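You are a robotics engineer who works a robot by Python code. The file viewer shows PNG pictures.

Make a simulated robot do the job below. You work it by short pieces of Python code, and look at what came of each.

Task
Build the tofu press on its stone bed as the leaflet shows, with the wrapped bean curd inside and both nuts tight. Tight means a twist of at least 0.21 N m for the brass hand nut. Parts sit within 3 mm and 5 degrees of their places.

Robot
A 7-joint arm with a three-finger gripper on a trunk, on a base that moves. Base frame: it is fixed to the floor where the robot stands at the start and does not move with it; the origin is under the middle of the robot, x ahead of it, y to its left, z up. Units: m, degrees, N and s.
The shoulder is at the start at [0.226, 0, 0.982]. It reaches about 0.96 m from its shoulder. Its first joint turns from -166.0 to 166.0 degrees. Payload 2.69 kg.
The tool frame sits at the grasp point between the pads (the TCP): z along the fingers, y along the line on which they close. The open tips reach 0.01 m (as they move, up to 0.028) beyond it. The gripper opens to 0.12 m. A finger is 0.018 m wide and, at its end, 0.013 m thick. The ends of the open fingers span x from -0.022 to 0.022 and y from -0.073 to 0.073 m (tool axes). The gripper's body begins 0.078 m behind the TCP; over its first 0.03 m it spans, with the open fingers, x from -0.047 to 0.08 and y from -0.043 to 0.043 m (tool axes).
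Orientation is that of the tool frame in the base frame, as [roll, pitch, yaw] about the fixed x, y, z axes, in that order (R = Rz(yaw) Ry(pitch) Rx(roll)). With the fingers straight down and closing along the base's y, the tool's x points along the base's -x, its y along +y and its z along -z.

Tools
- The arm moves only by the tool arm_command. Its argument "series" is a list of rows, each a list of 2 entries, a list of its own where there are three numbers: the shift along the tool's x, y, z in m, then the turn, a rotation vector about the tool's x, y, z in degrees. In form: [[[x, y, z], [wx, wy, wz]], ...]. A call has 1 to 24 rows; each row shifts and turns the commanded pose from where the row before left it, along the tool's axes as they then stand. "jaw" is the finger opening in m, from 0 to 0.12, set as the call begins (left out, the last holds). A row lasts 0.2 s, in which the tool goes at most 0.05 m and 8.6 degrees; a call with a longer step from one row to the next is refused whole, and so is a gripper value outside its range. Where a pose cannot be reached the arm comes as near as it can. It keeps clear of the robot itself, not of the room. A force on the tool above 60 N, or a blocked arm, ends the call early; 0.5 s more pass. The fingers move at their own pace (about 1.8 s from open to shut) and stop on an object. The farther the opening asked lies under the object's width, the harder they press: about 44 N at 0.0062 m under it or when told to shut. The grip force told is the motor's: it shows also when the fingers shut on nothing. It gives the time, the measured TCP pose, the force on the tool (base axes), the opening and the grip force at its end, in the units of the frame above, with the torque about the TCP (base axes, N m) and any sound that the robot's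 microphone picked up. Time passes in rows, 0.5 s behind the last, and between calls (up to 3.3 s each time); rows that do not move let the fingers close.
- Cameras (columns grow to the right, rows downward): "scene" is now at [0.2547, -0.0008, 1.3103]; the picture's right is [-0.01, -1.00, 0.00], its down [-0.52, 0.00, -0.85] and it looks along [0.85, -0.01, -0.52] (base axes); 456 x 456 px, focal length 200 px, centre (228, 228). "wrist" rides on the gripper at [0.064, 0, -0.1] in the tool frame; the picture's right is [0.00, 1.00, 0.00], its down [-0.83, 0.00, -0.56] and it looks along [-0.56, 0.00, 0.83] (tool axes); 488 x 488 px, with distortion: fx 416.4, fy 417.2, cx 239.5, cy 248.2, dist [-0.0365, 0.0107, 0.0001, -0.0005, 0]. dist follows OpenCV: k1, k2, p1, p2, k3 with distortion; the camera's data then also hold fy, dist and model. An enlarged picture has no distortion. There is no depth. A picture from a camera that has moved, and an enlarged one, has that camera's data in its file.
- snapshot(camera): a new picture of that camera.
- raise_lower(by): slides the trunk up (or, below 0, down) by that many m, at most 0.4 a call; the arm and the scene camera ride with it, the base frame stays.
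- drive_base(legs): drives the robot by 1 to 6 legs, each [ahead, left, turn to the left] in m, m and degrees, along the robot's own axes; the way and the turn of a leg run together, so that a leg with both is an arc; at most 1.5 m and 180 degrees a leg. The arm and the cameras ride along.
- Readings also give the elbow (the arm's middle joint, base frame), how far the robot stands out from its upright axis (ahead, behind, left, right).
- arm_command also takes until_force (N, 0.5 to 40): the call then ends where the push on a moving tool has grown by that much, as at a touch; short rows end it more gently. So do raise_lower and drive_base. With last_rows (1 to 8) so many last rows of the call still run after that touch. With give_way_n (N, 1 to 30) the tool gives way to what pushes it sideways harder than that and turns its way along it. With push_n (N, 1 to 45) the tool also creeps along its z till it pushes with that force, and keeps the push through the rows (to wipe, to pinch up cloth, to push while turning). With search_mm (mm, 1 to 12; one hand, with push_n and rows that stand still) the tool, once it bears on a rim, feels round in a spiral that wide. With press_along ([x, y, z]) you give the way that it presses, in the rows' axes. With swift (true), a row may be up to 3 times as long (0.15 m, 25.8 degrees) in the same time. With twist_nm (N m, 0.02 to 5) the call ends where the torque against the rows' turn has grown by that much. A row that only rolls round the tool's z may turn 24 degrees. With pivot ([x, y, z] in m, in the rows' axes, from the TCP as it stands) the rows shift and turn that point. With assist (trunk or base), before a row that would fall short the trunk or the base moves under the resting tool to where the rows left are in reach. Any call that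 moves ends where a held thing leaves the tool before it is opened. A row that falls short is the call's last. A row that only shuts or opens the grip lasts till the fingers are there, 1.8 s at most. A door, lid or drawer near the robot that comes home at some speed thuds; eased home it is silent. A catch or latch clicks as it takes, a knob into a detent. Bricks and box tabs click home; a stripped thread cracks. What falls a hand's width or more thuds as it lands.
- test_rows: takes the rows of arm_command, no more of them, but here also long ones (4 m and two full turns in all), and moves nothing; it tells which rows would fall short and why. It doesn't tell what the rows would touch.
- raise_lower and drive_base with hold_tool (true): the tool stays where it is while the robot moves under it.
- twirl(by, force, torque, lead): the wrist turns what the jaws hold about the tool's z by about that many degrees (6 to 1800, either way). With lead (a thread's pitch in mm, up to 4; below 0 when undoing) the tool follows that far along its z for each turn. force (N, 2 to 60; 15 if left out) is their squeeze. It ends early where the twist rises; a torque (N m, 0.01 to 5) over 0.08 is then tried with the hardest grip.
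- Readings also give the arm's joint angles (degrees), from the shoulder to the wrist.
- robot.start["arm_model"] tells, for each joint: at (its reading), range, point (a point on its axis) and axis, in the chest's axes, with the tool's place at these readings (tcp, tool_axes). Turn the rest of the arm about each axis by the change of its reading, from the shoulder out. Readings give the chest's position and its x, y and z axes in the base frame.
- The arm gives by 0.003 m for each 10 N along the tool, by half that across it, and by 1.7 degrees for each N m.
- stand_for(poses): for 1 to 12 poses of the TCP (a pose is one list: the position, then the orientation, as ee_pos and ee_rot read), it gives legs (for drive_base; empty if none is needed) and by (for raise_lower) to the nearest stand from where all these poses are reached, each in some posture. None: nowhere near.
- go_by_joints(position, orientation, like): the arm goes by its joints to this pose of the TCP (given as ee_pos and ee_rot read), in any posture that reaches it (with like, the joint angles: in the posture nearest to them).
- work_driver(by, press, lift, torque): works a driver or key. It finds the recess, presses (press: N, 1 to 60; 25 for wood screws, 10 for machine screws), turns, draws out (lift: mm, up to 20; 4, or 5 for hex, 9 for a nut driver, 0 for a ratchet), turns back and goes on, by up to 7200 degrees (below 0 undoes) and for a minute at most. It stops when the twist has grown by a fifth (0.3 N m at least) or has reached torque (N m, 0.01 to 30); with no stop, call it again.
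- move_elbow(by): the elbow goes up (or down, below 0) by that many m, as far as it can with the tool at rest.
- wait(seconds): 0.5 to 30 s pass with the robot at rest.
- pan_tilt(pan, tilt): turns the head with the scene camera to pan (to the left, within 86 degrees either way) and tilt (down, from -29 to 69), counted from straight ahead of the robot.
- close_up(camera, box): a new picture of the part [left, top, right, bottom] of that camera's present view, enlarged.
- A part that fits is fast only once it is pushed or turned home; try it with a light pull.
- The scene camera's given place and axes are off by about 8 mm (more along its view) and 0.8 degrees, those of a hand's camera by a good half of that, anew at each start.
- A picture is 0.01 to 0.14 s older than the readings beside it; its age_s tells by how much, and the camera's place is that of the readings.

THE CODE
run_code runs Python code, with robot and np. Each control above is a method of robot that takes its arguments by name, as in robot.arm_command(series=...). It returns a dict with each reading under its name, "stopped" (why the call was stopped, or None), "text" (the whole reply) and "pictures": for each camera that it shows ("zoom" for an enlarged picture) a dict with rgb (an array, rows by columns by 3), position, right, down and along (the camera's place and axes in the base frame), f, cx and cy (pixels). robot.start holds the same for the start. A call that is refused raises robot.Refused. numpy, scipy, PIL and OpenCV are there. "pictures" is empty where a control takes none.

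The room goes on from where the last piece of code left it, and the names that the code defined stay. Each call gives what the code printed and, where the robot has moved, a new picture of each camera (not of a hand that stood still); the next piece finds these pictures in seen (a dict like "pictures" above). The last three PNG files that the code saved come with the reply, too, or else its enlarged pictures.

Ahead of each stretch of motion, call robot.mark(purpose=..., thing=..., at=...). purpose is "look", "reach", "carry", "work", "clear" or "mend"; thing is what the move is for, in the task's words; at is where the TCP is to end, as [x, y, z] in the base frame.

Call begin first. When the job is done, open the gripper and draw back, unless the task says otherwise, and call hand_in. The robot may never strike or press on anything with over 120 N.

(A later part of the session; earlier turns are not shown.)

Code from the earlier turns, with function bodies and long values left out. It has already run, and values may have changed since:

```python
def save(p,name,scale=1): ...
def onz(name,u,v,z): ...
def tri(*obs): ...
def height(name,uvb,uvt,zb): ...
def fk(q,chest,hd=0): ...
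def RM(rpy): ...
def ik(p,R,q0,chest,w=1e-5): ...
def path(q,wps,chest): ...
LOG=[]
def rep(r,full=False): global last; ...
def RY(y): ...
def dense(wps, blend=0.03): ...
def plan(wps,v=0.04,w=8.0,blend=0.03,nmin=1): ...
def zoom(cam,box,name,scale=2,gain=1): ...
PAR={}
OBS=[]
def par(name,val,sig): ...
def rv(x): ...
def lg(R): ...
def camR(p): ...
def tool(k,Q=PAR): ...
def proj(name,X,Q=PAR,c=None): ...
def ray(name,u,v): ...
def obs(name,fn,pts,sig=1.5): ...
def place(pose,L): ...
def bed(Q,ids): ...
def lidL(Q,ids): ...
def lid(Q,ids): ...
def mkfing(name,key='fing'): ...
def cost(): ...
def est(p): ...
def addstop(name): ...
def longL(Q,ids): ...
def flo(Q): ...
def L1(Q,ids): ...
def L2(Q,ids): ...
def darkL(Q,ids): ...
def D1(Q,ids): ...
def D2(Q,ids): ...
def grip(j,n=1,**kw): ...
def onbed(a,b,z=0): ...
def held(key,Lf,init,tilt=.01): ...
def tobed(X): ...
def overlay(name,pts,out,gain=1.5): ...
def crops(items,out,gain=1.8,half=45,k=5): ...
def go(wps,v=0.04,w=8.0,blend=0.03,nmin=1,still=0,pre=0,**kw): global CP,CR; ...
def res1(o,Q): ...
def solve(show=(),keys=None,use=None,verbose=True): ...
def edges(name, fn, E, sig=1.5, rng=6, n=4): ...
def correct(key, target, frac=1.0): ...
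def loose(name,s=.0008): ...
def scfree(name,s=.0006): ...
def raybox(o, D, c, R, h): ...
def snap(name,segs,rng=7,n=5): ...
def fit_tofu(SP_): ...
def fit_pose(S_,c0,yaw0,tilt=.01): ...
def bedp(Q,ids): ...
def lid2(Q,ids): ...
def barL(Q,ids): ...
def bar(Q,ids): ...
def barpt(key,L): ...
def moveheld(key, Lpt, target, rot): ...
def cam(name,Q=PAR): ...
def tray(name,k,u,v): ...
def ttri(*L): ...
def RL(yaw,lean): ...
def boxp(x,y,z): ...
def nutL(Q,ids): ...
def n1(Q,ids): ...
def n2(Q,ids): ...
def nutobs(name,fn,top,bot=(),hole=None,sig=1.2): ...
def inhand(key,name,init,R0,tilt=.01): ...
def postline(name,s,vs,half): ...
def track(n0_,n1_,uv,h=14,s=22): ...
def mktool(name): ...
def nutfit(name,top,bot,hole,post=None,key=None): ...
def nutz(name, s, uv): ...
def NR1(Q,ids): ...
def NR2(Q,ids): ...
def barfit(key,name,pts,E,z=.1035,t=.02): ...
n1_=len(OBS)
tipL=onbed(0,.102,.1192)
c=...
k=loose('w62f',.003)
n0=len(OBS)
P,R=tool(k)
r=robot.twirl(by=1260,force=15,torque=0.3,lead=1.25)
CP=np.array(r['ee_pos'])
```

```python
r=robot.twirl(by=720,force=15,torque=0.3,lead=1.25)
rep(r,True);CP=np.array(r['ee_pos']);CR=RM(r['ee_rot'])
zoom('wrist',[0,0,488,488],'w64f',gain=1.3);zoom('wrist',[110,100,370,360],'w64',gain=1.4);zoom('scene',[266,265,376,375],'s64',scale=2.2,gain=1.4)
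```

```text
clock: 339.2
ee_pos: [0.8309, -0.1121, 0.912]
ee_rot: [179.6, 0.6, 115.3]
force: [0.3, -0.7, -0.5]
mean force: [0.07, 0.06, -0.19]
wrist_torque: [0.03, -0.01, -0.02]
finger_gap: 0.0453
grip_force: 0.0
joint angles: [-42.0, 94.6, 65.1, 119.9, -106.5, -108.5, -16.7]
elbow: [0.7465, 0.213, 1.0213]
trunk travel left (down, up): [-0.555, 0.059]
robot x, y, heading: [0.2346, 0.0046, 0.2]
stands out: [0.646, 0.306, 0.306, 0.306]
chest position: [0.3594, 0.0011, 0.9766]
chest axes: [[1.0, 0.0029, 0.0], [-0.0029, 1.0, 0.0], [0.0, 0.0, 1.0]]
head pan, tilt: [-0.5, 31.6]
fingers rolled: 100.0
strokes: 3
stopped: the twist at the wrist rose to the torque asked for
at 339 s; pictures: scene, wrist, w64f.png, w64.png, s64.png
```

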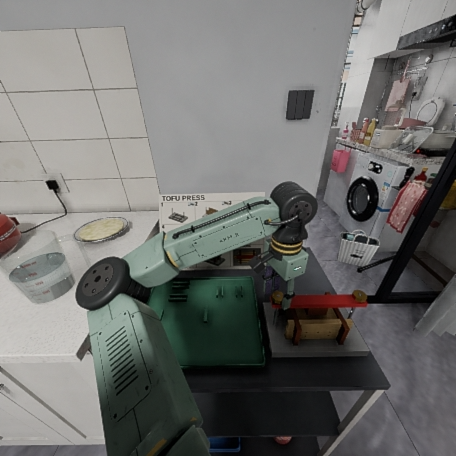

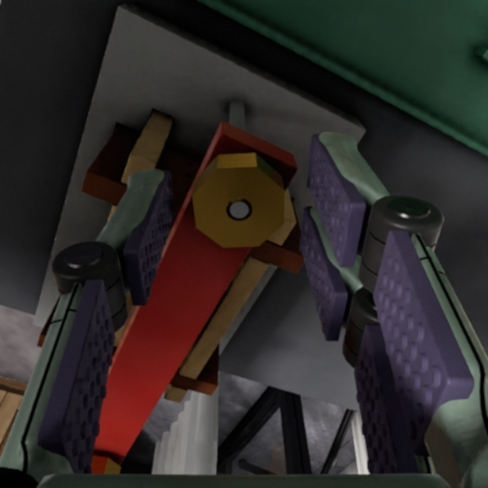

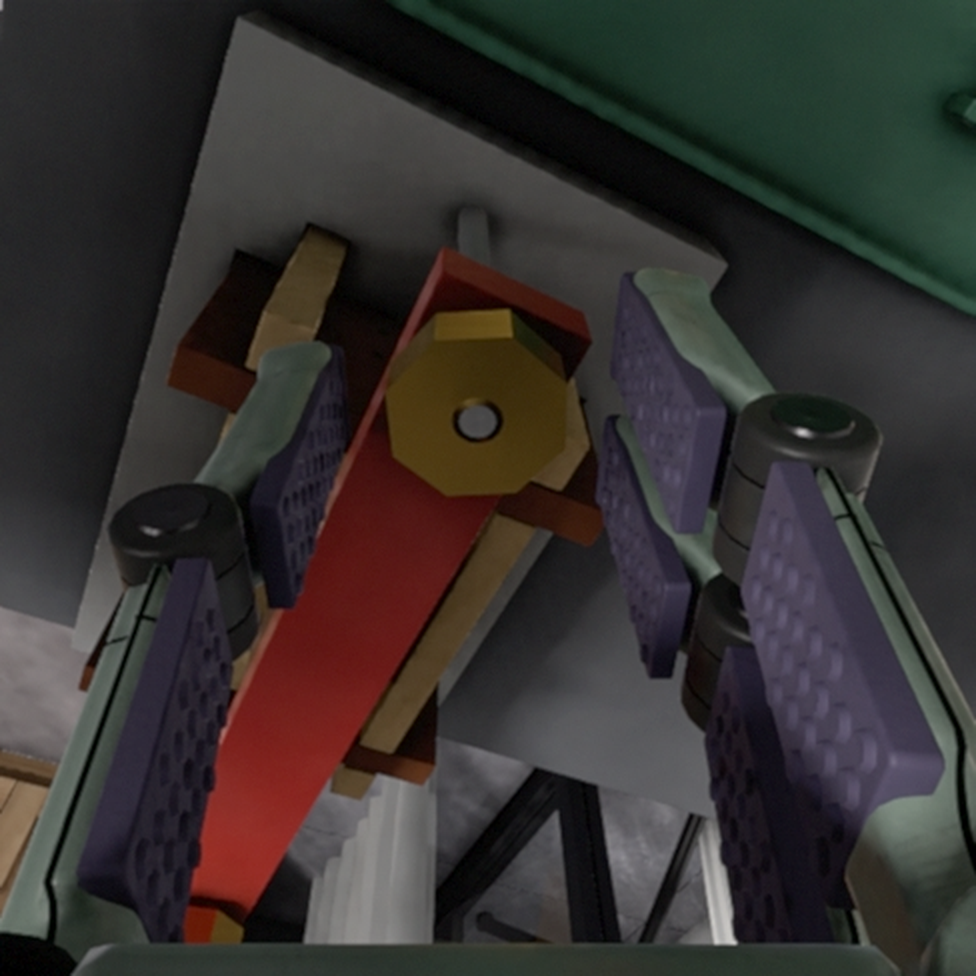

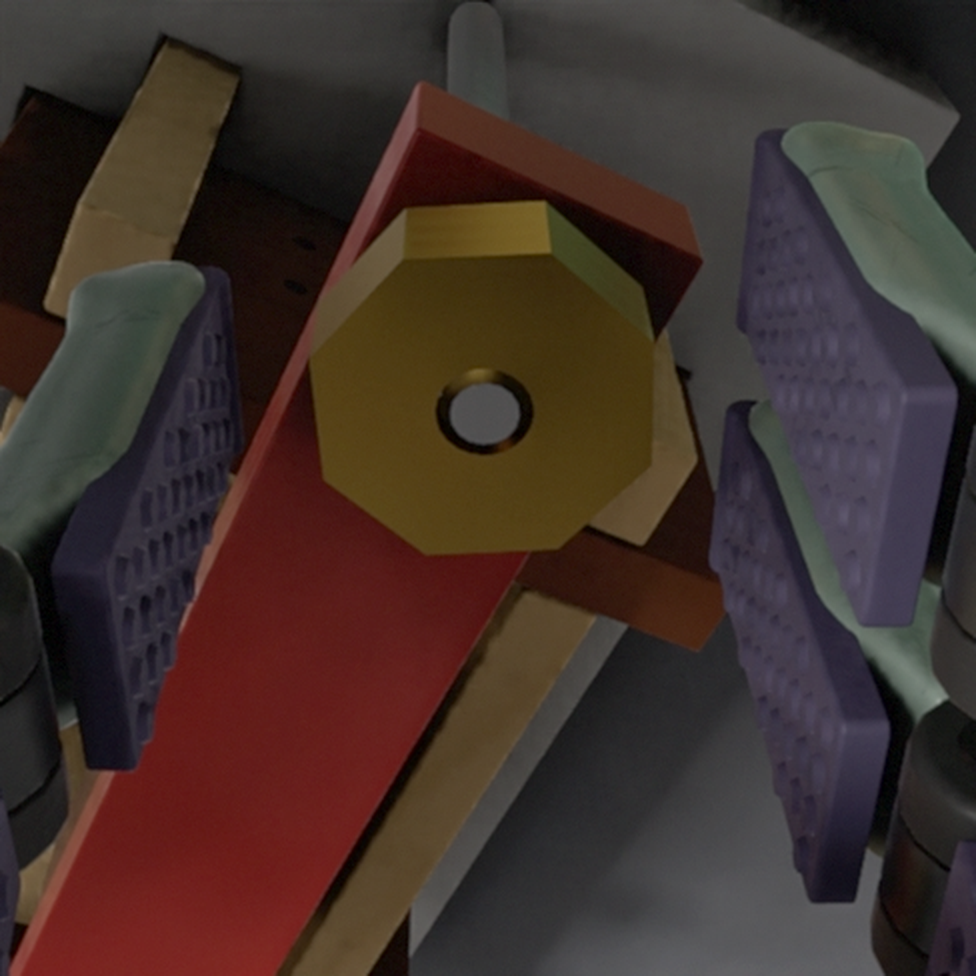

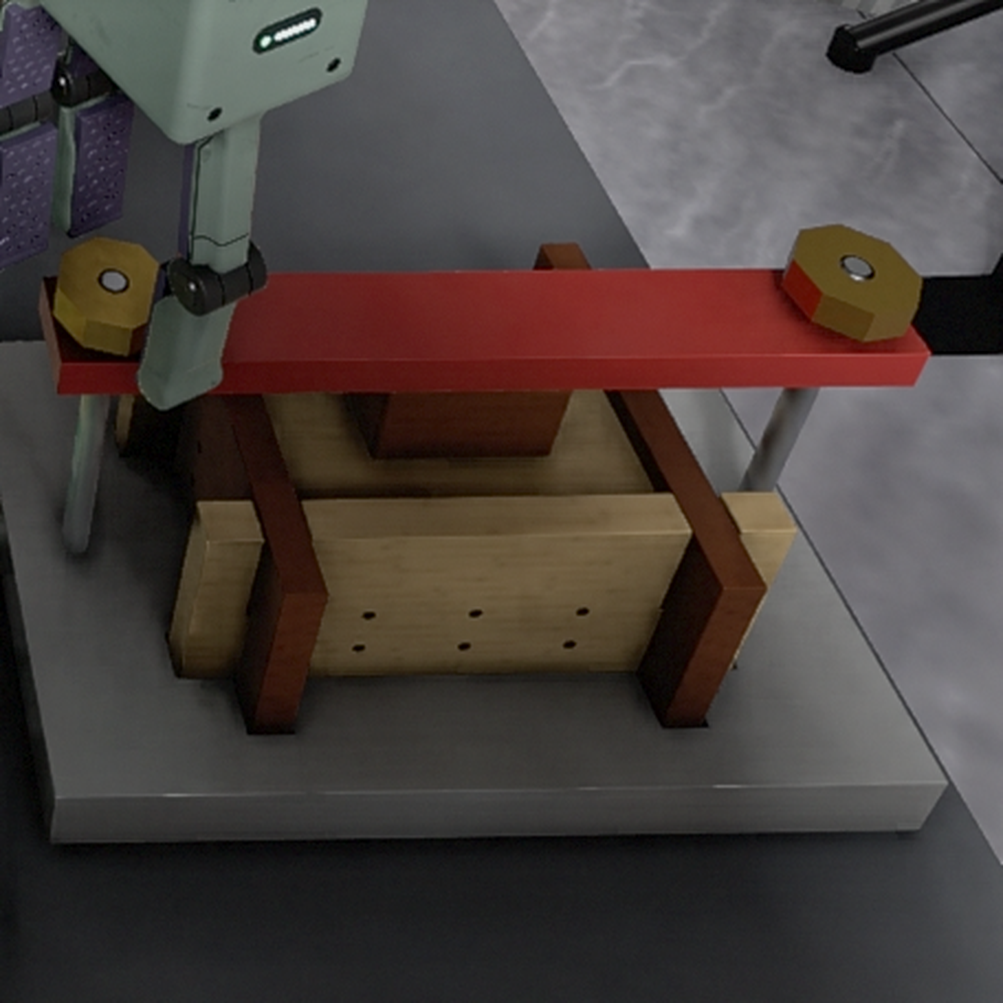

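```python
zt=.774+.1186
h=onz('s63R',601,360,zt)
A=[np.degrees(np.arctan2(*(onz('s63R',*uv,zt)-h)[[1,0]]))%45 for uv in [(444,258),(551,239),(691,289),(782,388),(768,472),(650,487),(507,428),(426,335)]]
print(A,np.mean(A),tobed(h))
yawn=np.degrees(np.arctan2(CR[1,0],CR[0,0]));y1=np.mean(A)+22.5;y1+=45*np.round((yawn+15-y1)/45);print(yawn,y1)
tipR=onbed(0,-.102,.1192);TR=np.array([tipR[0],tipR[1],.9125])
wps=[(np.r_[CP[:2],.947],RY(yawn)),(np.r_[TR[:2],.947],RY(y1)),(TR,RY(y1))]
rows,poses=plan(wps,0.025,8.0,0.015,1);print(len(rows))
for p,R in poses: print(np.round(p,4))
print(robot.test_rows(series=rows[:24])['text'])
```

```text
[np.float64(33.313284170225856), np.float64(32.61829731311734), np.float64(32.546670625373665), np.float64(31.809259702911362), np.float64(31.804489093161322), np.float64(31.443859320897673), np.float64(31.056243548040698), np.float64(32.83400662719232)] 32.17826380011503 [-0.0003 -0.1021  0.1186]
115.3 144.67826380011502
13
[ 0.8309 -0.1121  0.9212]
[ 0.8309 -0.1134  0.9395]
[ 0.8311 -0.1332  0.947 ]
[ 0.8314 -0.1569  0.947 ]
[ 0.8317 -0.1797  0.947 ]
[ 0.832  -0.2025  0.947 ]
[ 0.8322 -0.2253  0.947 ]
[ 0.8325 -0.249   0.947 ]
[ 0.8328 -0.2718  0.947 ]
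[ 0.8331 -0.2946  0.947 ]
[ 0.8333 -0.3151  0.9399]
[ 0.8333 -0.3166  0.9217]
[ 0.8333 -0.3166  0.9125]
every row is in reach
at 339 s; pictures: scene, wrist
```

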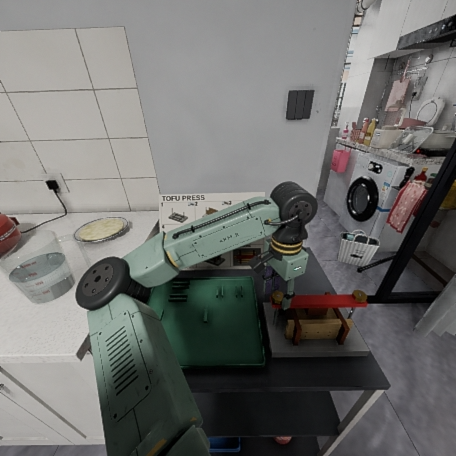

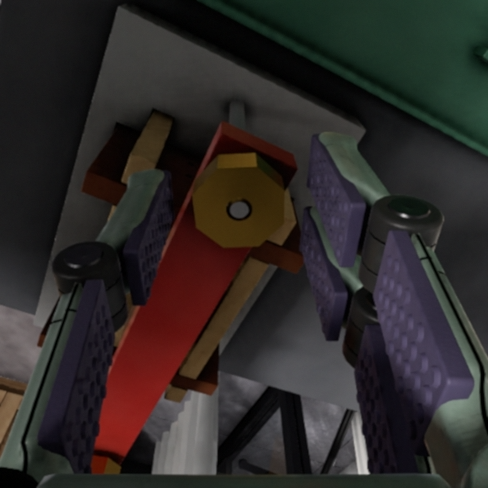

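```python
y1+=45
wps=[(np.r_[CP[:2],.947],RY(yawn)),(np.r_[TR[:2],.947],RY(y1)),(TR,RY(y1))]
robot.mark(purpose='reach',thing='first brass hand nut',at=[float(x) for x in TR])
r=go(wps,v=.022,w=8,blend=.015,still=1)
zoom('wrist',[0,0,488,488],'w65f',gain=1.3);zoom('wrist',[110,100,370,360],'w65',gain=1.4);zoom('scene',[266,265,376,375],'s65',scale=2.2,gain=1.4)
```

```text
t 342.4 pos [0.8314, -0.3182, 0.9121] rot [179.9, 0.3, -170.9] F [0.2, -0.6, -0.7] T [0.0, -0.01, 0.04] gap 0.0453 0.1 elb [0.7913, 0.039, 1.1126] q [-12.3, 111.3, 82.3, 99.5, -112.0, -93.9, -98.2]  
rows 15 err mm [-1.9139 -1.5831 -0.4   ] deg [ 0.1476 -0.2797 -0.578 ] chest [0.3594, 0.0011, 0.9766]
{"joints allow a turn about the tool's z of": [270.0, -80.0]}
at 342 s; pictures: scene, wrist, w65f.png, w65.png, s65.png
```

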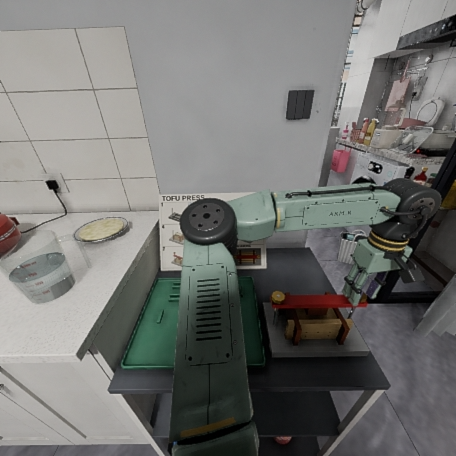

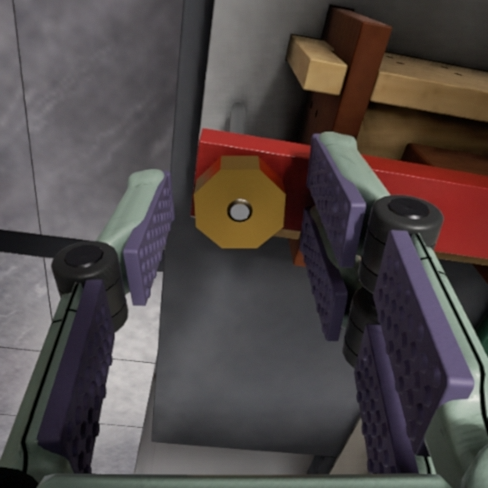

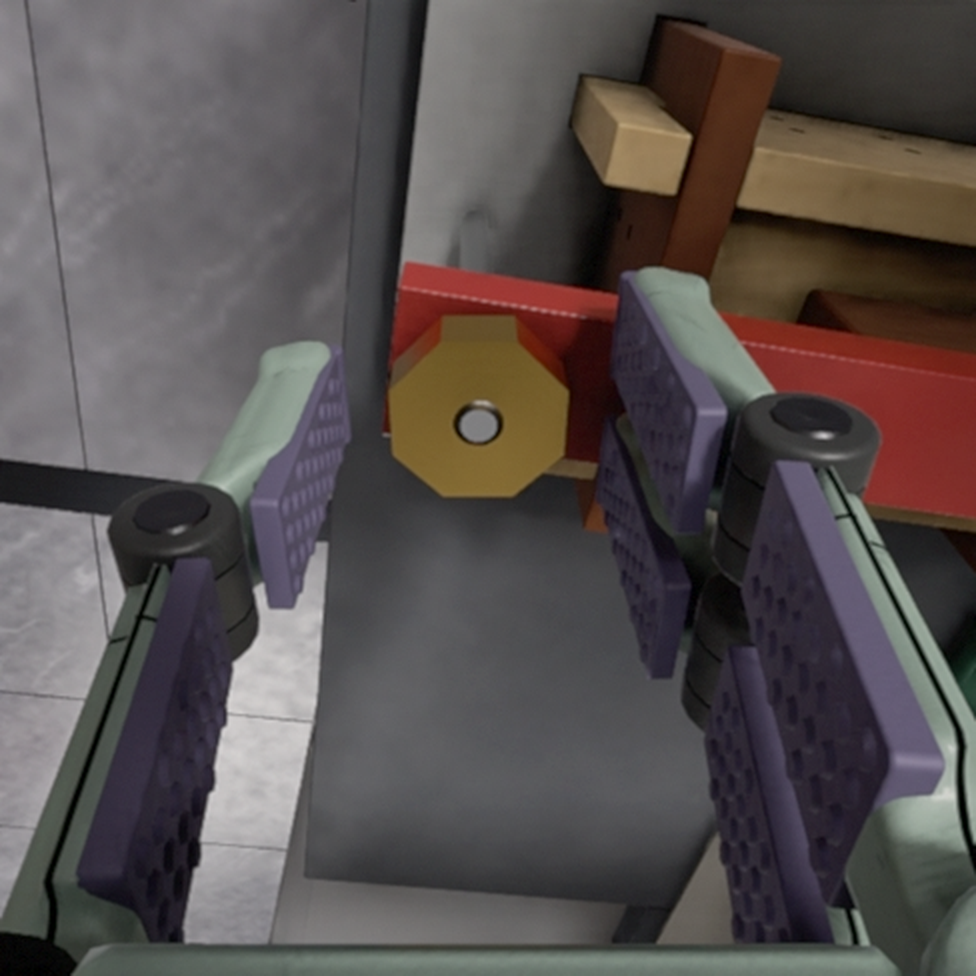

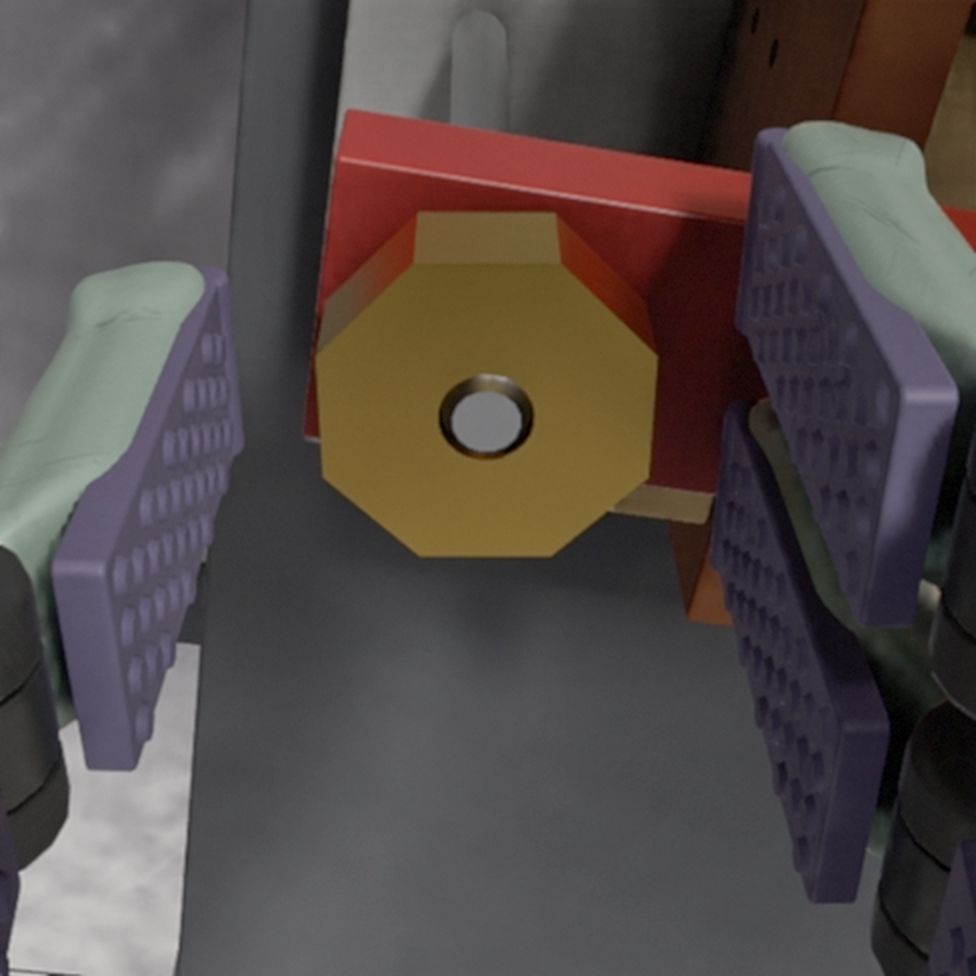

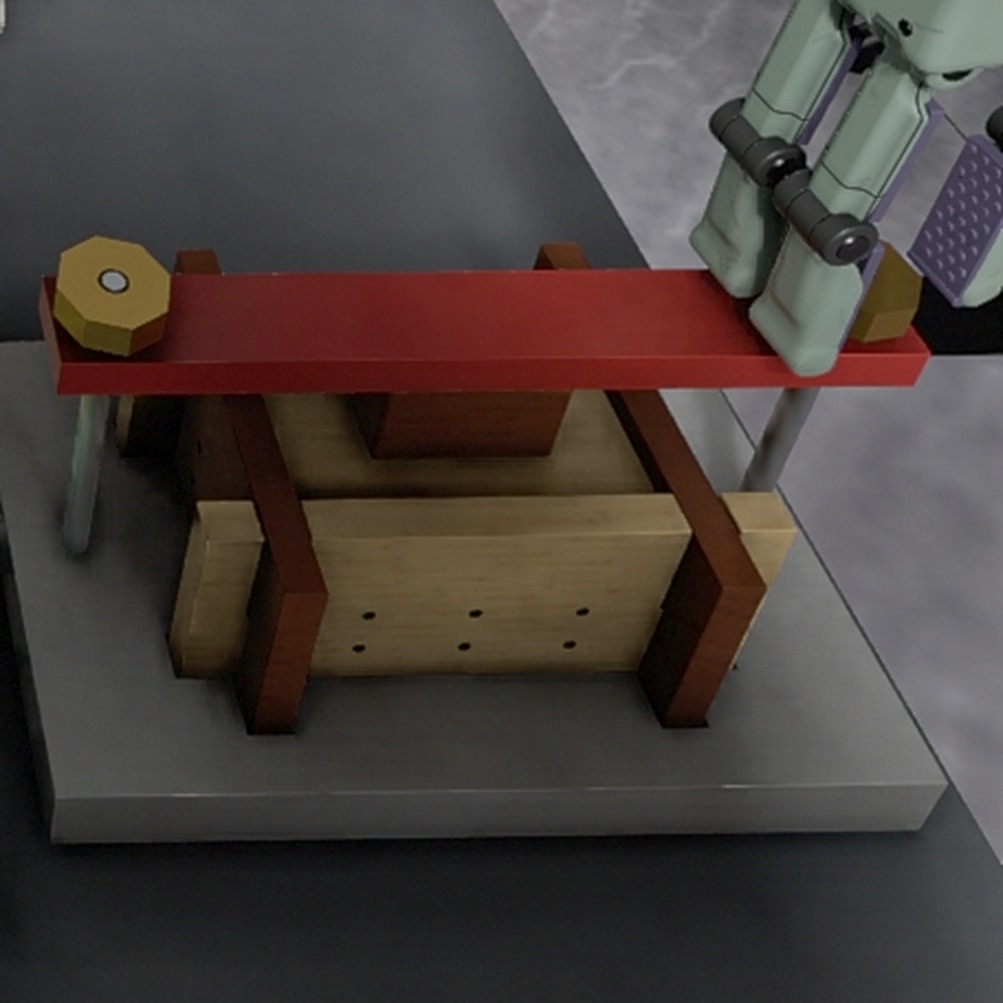

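```python
robot.mark(purpose='work',thing='first brass hand nut',at=[float(x) for x in TR])
r=robot.twirl(by=360,force=15,torque=0.3,lead=1.25)
rep(r,True);CP=np.array(r['ee_pos']);CR=RM(r['ee_rot'])
zoom('wrist',[0,0,488,488],'w66f',gain=1.3);zoom('wrist',[110,100,370,360],'w66',gain=1.4);zoom('scene',[266,265,376,375],'s66',scale=2.2,gain=1.4)
```

```text
clock: 349.3
ee_pos: [0.8311, -0.3181, 0.9124]
ee_rot: [179.9, 0.1, -171.9]
force: [-0.2, -0.3, -0.8]
mean force: [-0.66, -0.11, 0.05]
wrist_torque: [-0.02, -0.01, 0.02]
finger_gap: 0.045
grip_force: 0.0
joint angles: [-12.2, 110.1, 81.4, 99.5, -111.1, -94.9, -97.6]
elbow: [0.7967, 0.0388, 1.1063]
trunk travel left (down, up): [-0.555, 0.059]
robot x, y, heading: [0.2346, 0.0046, 0.2]
stands out: [0.655, 0.306, 0.306, 0.366]
chest position: [0.3593, 0.0011, 0.9766]
chest axes: [[1.0, 0.003, 0.0001], [-0.003, 1.0, 0.0], [-0.0001, 0.0, 1.0]]
head pan, tilt: [-0.5, 31.6]
fingers rolled: 1.0
strokes: 2
stopped: the twist at the wrist rose to the torque asked for
at 349 s; pictures: scene, wrist, w66f.png, w66.png, s66.png
```

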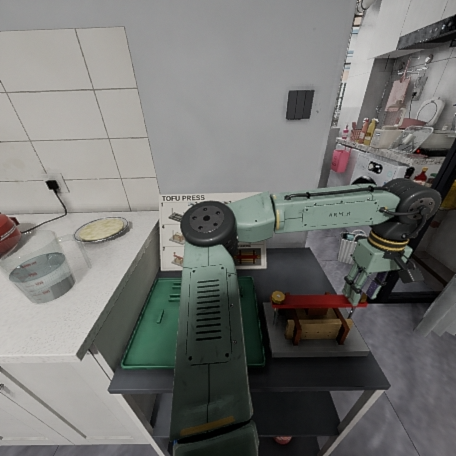

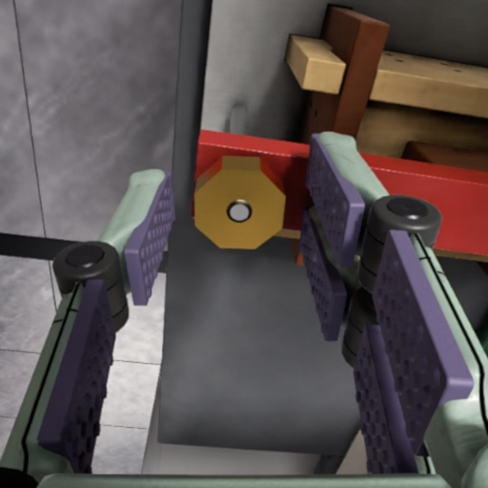

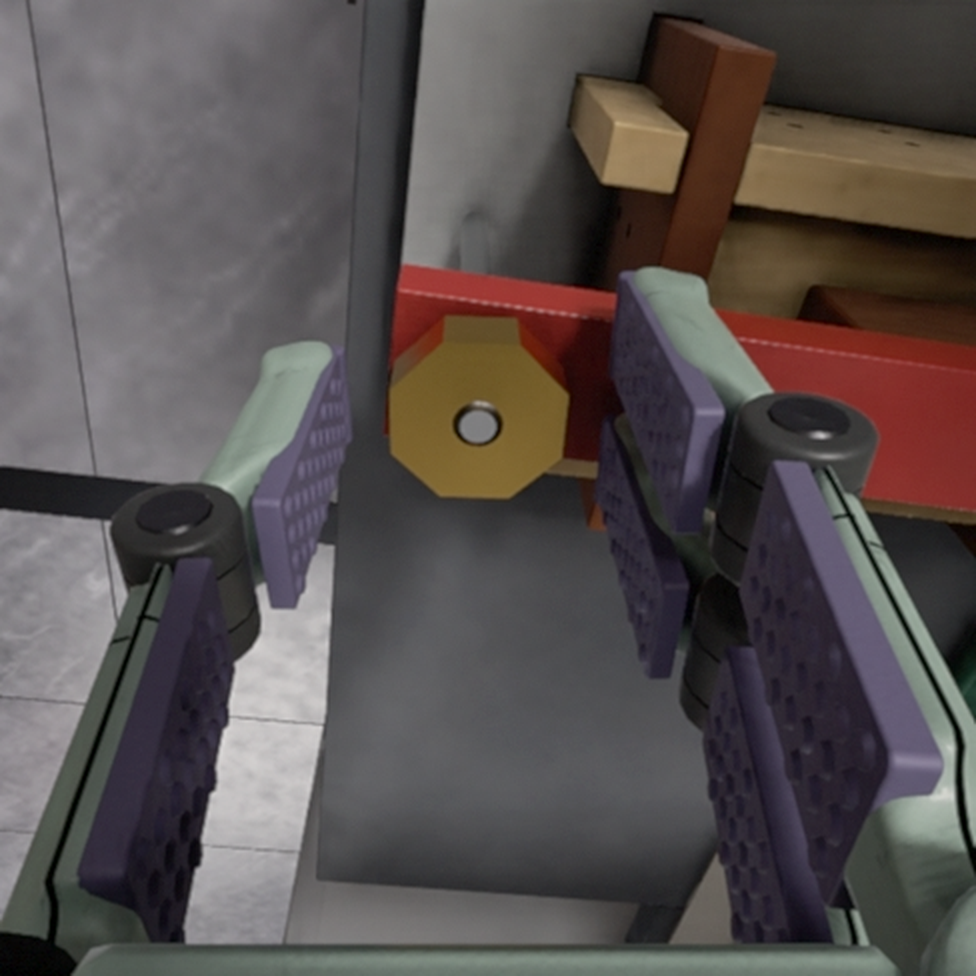

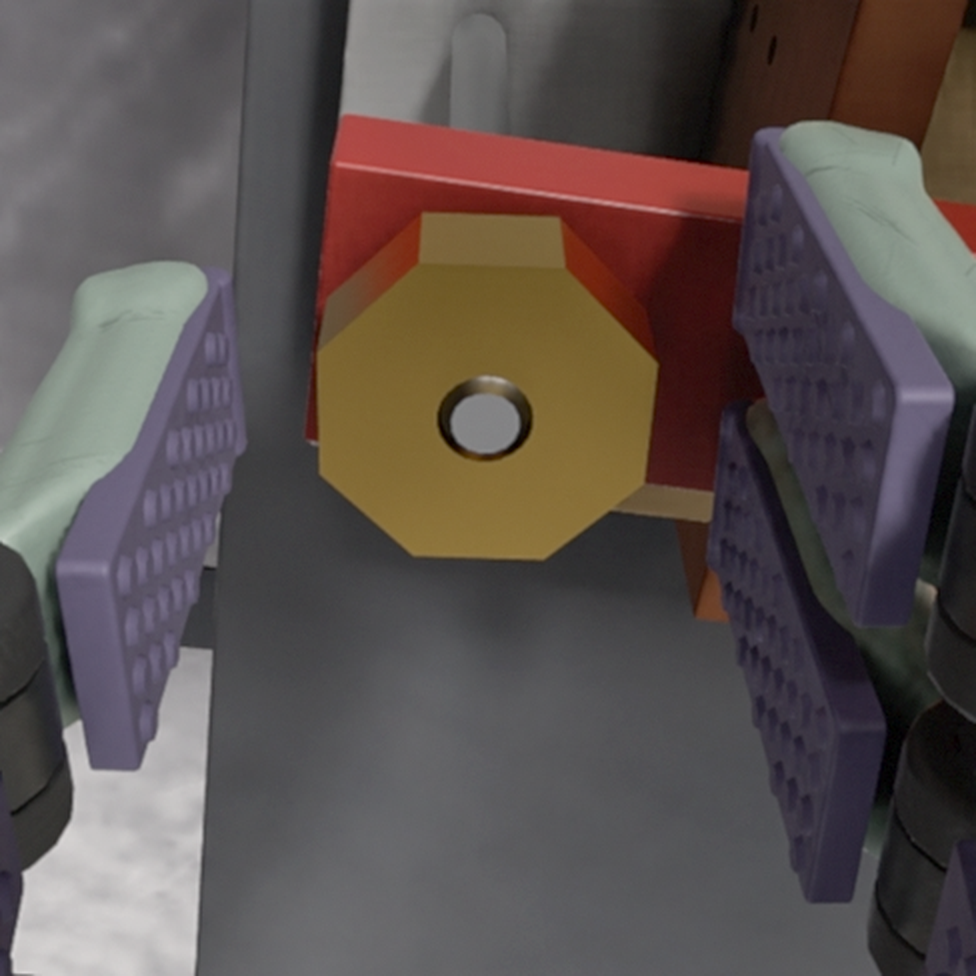

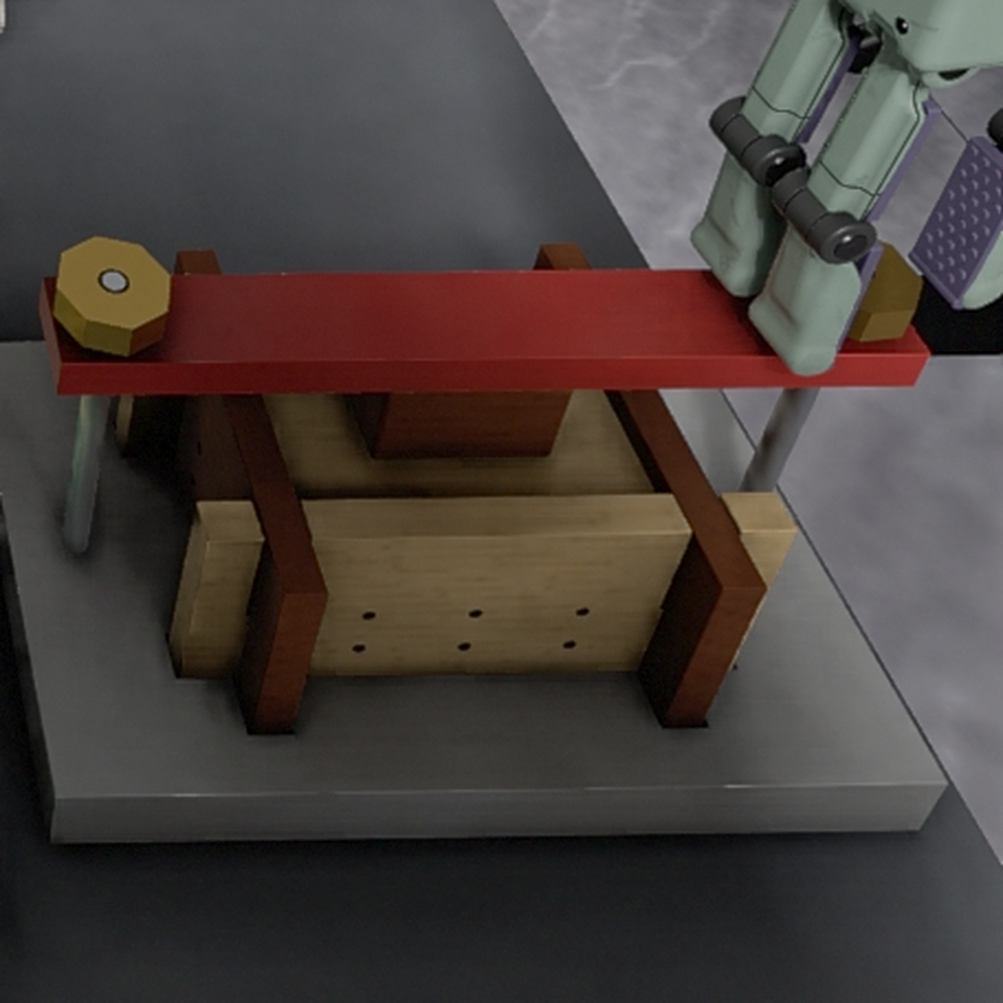

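```python
Z0=[[0,0,0],[0,0,0]]
r=robot.arm_command(series=[Z0]*3+[[[0,0,0],[0,0,.6]]]*5+[Z0],jaw=0.0,twist_nm=0.42)
rep(r,True)
zoom('wrist',[110,100,370,360],'w67',gain=1.4)
```

```text
clock: 351.9
ee_pos: [0.8307, -0.3183, 0.9132]
ee_rot: [179.7, 0.3, -172.9]
force: [-0.4, -1.5, -0.2]
wrist_torque: [0.31, 0.09, 0.06]
finger_gap: 0.0297
grip_force: 43.8
joint angles: [-12.2, 109.9, 81.2, 99.6, -111.0, -95.1, -96.8]
elbow: [0.792, 0.0396, 1.1056]
joints allow a turn about the tool's z of: [270.0, -80.0]
trunk travel left (down, up): [-0.555, 0.059]
robot x, y, heading: [0.2346, 0.0046, 0.2]
stands out: [0.655, 0.306, 0.306, 0.365]
chest position: [0.3594, 0.0011, 0.9766]
chest axes: [[1.0, 0.0029, 0.0], [-0.0029, 1.0, 0.0], [0.0, 0.0, 1.0]]
head pan, tilt: [-0.5, 31.6]
stopped in row 7: the torque grew by the amount asked; the commanded pose is now the measured one
at 352 s; pictures: scene, wrist, w67.png
```

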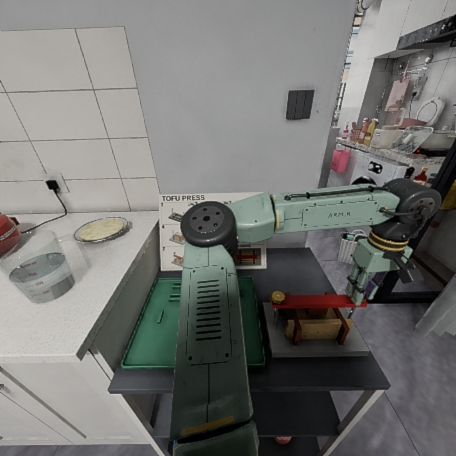

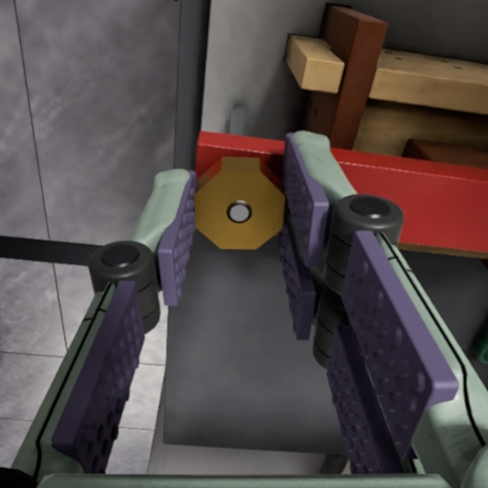

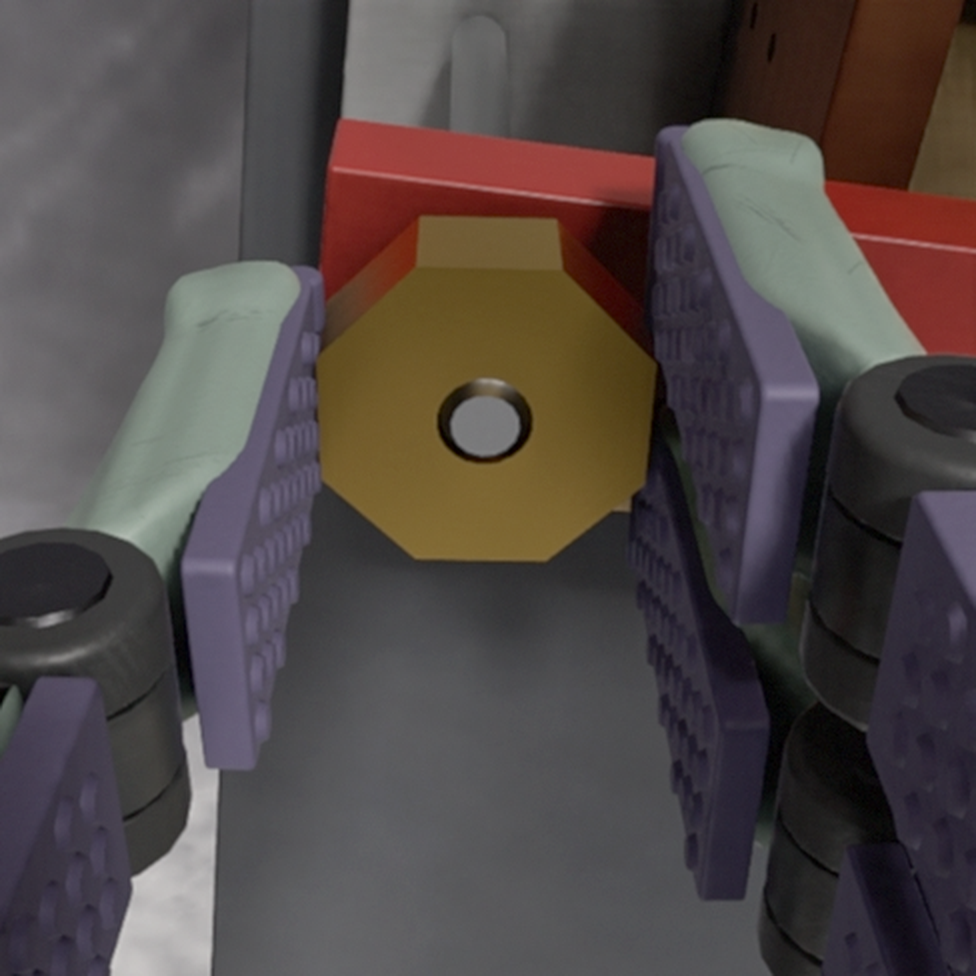

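```python
CP=np.array(r['ee_pos']);CR=RM(r['ee_rot'])
END=np.array([.75,-.27,1.03])
robot.mark(purpose='clear',thing='tofu press',at=[float(x) for x in END])
r=go([(CP+[0,0,.06],CR),(END,CR)],v=.03,blend=.025,pre=3,jaw=.12)
zoom('wrist',[0,0,488,488],'w68f',gain=1.3);zoom('scene',[266,265,376,375],'s68',scale=2.2,gain=1.4);zoom('scene',[0,0,456,456],'s68f',scale=2.2,gain=1.2)
```

```text
t 355.6 pos [0.7492, -0.2679, 1.028] rot [180.0, 0.3, -172.7] F [-0.7, -0.7, 0.0] T [0.01, 0.01, 0.01] gap 0.1201 0.0 elb [0.771, 0.0698, 1.1504] q [-18.6, 115.6, 63.0, 106.4, -123.1, -105.9, -105.8]  
rows 11 err mm [-0.8  2.1 -2. ] deg [-0.2976 -0.0376  0.1984] chest [0.3594, 0.0011, 0.9765]
{"joints allow a turn about the tool's z of": [280.0, -70.0]}
at 356 s; pictures: scene, wrist, w68f.png, s68.png, s68f.png
```

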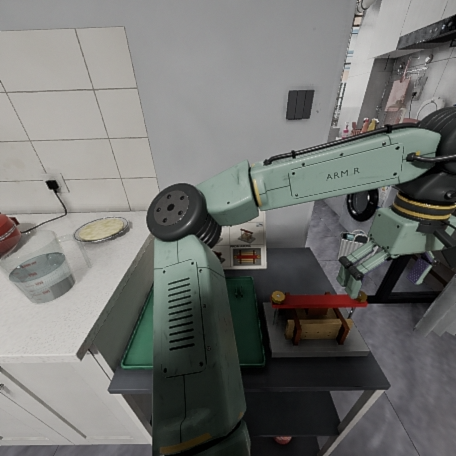

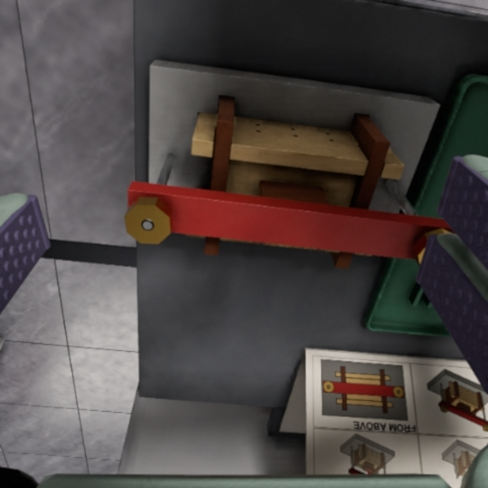

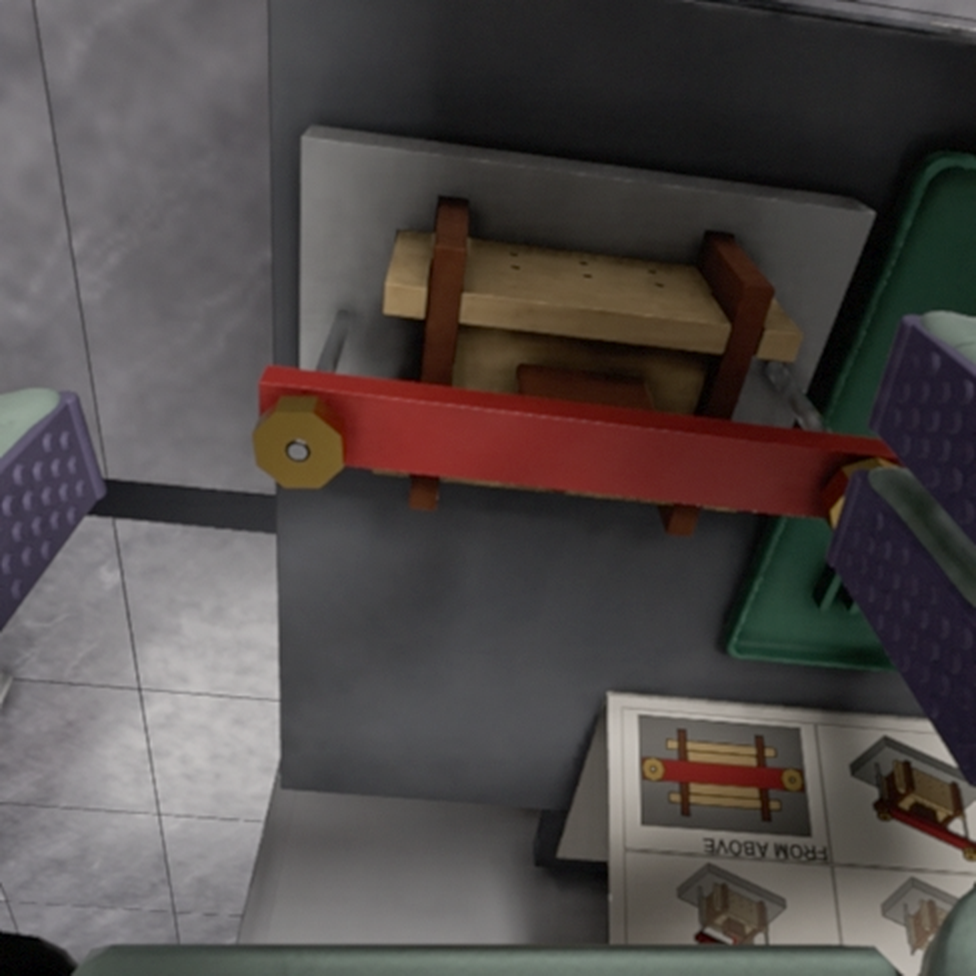

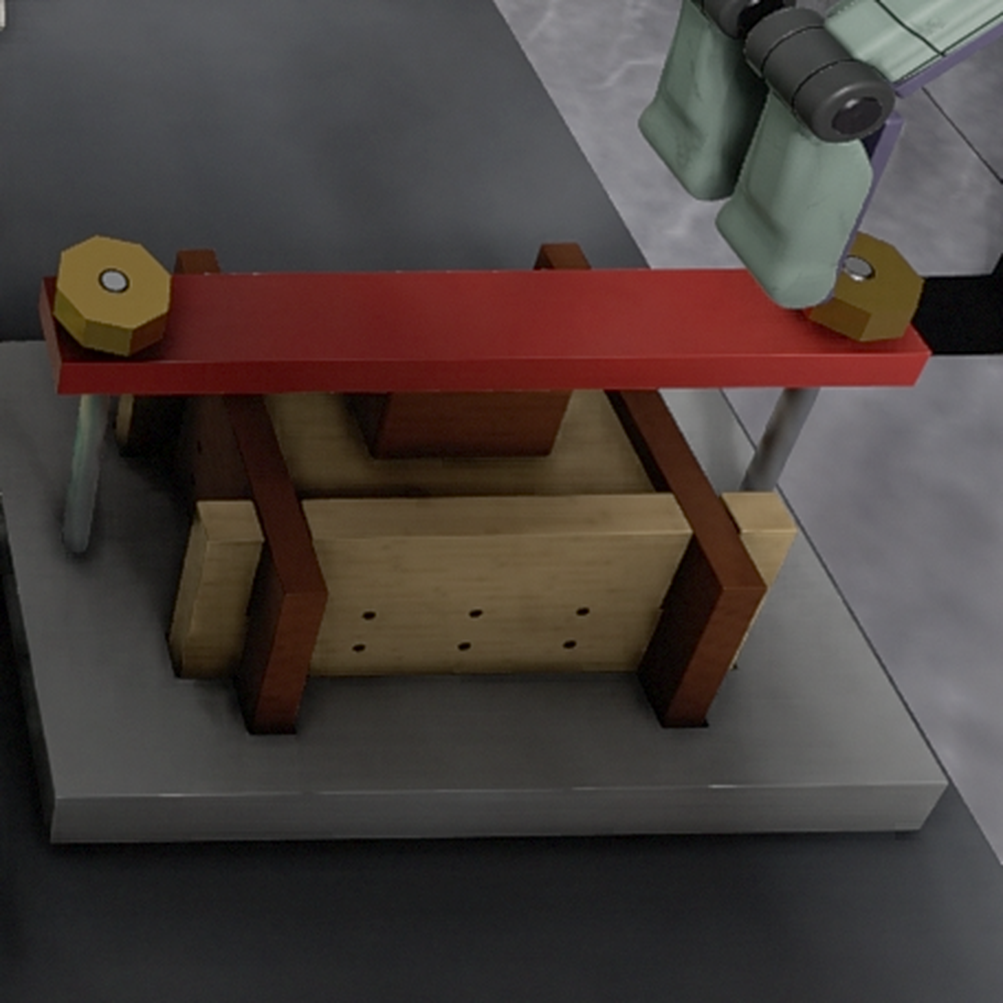

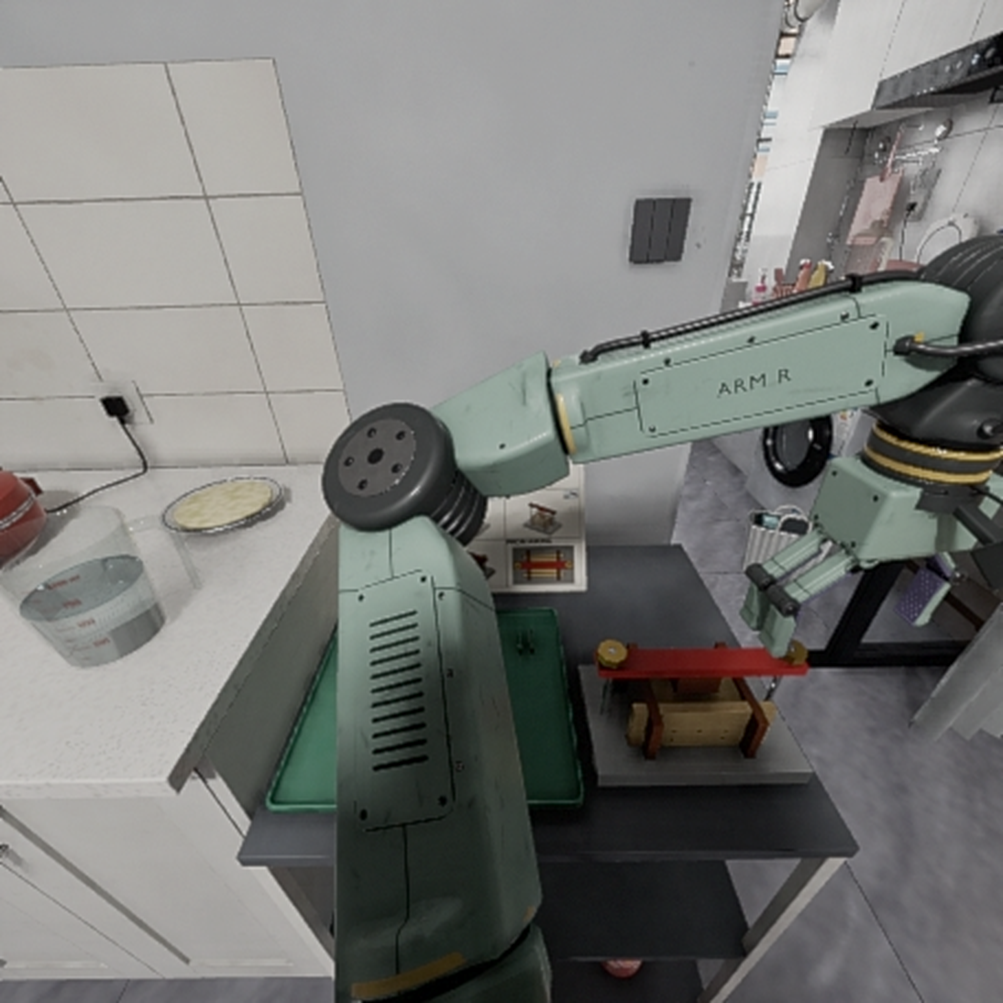

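```python
n1_=len(OBS);ks=scfree('s68')
obs('s68',bedp,[([0,.102,.1192],(114,281)),([0,-.102,.1192],(857,266.5)),([-.0748,.1215,0],(55,798)),([-.0748,-.1215,0],(948,783))],1.5)
barfit('BZ','s68',[(('t',-1,1),(62,362)),(('b',-1,1),(58,394)),(('t',-1,-1),(931,352)),(('b',-1,-1),(914,385))],
 [(('b',-1,1),('b',-1,-1),(120,393),(880,385)),(('t',1,1),('t',1,-1),(290,273),(720,269))],t=.003)
for nm,uv,ex in [('dark L',(283,595),(-.0575,.0637)),('dark L',(328,595),(-.0575,.0513)),('dark R',(722,588),(-.0575,-.0513)),('dark R',(766,588),(-.0575,-.0637)),('dark L far',(179,250),(.0575,.0637)),('dark R far',(577,243),(.0575,-.0637)),('long L',(207,541),(-.0417,.0796)),('long R',(796,529),(-.0417,-.0796))]:
    print(nm,np.round((tobed(onz('s68',*uv,.774+.064))[:2]-ex)*1e3,1))
print([L.get('sound') or L.get('sounds') for L in LOG if any('sound' in k or 'heard' in k for k in L)],[ (L['clock'],[l for l in L['text'].split('\n') if 'crack' in l or 'thud' in l or 'sound' in l]) for L in LOG if any(w in L['text'] for w in ('crack','thud','sound'))])
```

```text
edge ('b', -1, 1) ('b', -1, -1) [2.75, 3.0, 1.75, 2.25]
  edge ('t', 1, 1) ('t', 1, -1) [1.5, 0.75, 1.25, 2.0]
s68/bedp 0.5(1.1@2); s68/BZ 0.8(1.7@2); s68/e_BZ 0.6(1.1@0)
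BZ [-0.0002 -0.0004  0.103   0.0123  0.0007  0.0001] 
   +- [0.0004 0.0003 0.0006 0.0037 0.003  0.0023]
sc80 [ 0.0004 -0.     -0.004 ] 
   +- [0.0003 0.0003 0.0004]
[[-0.0002  0.1016  0.1043]
 [-0.0002 -0.1024  0.1018]]
dark L [0.2 0.2]
dark L [-0.   0.8]
dark R [ 0.  -0.1]
dark R [-0.2  0.9]
dark L far [ 0.5 -0.8]
dark R far [0.2 0.6]
long L [0.1 0.3]
long R [0.6 0.1]
[] []
at 356 s; pictures: none, as the robot has not moved
```

Request:
hand_in()

```text
Handed in.
```

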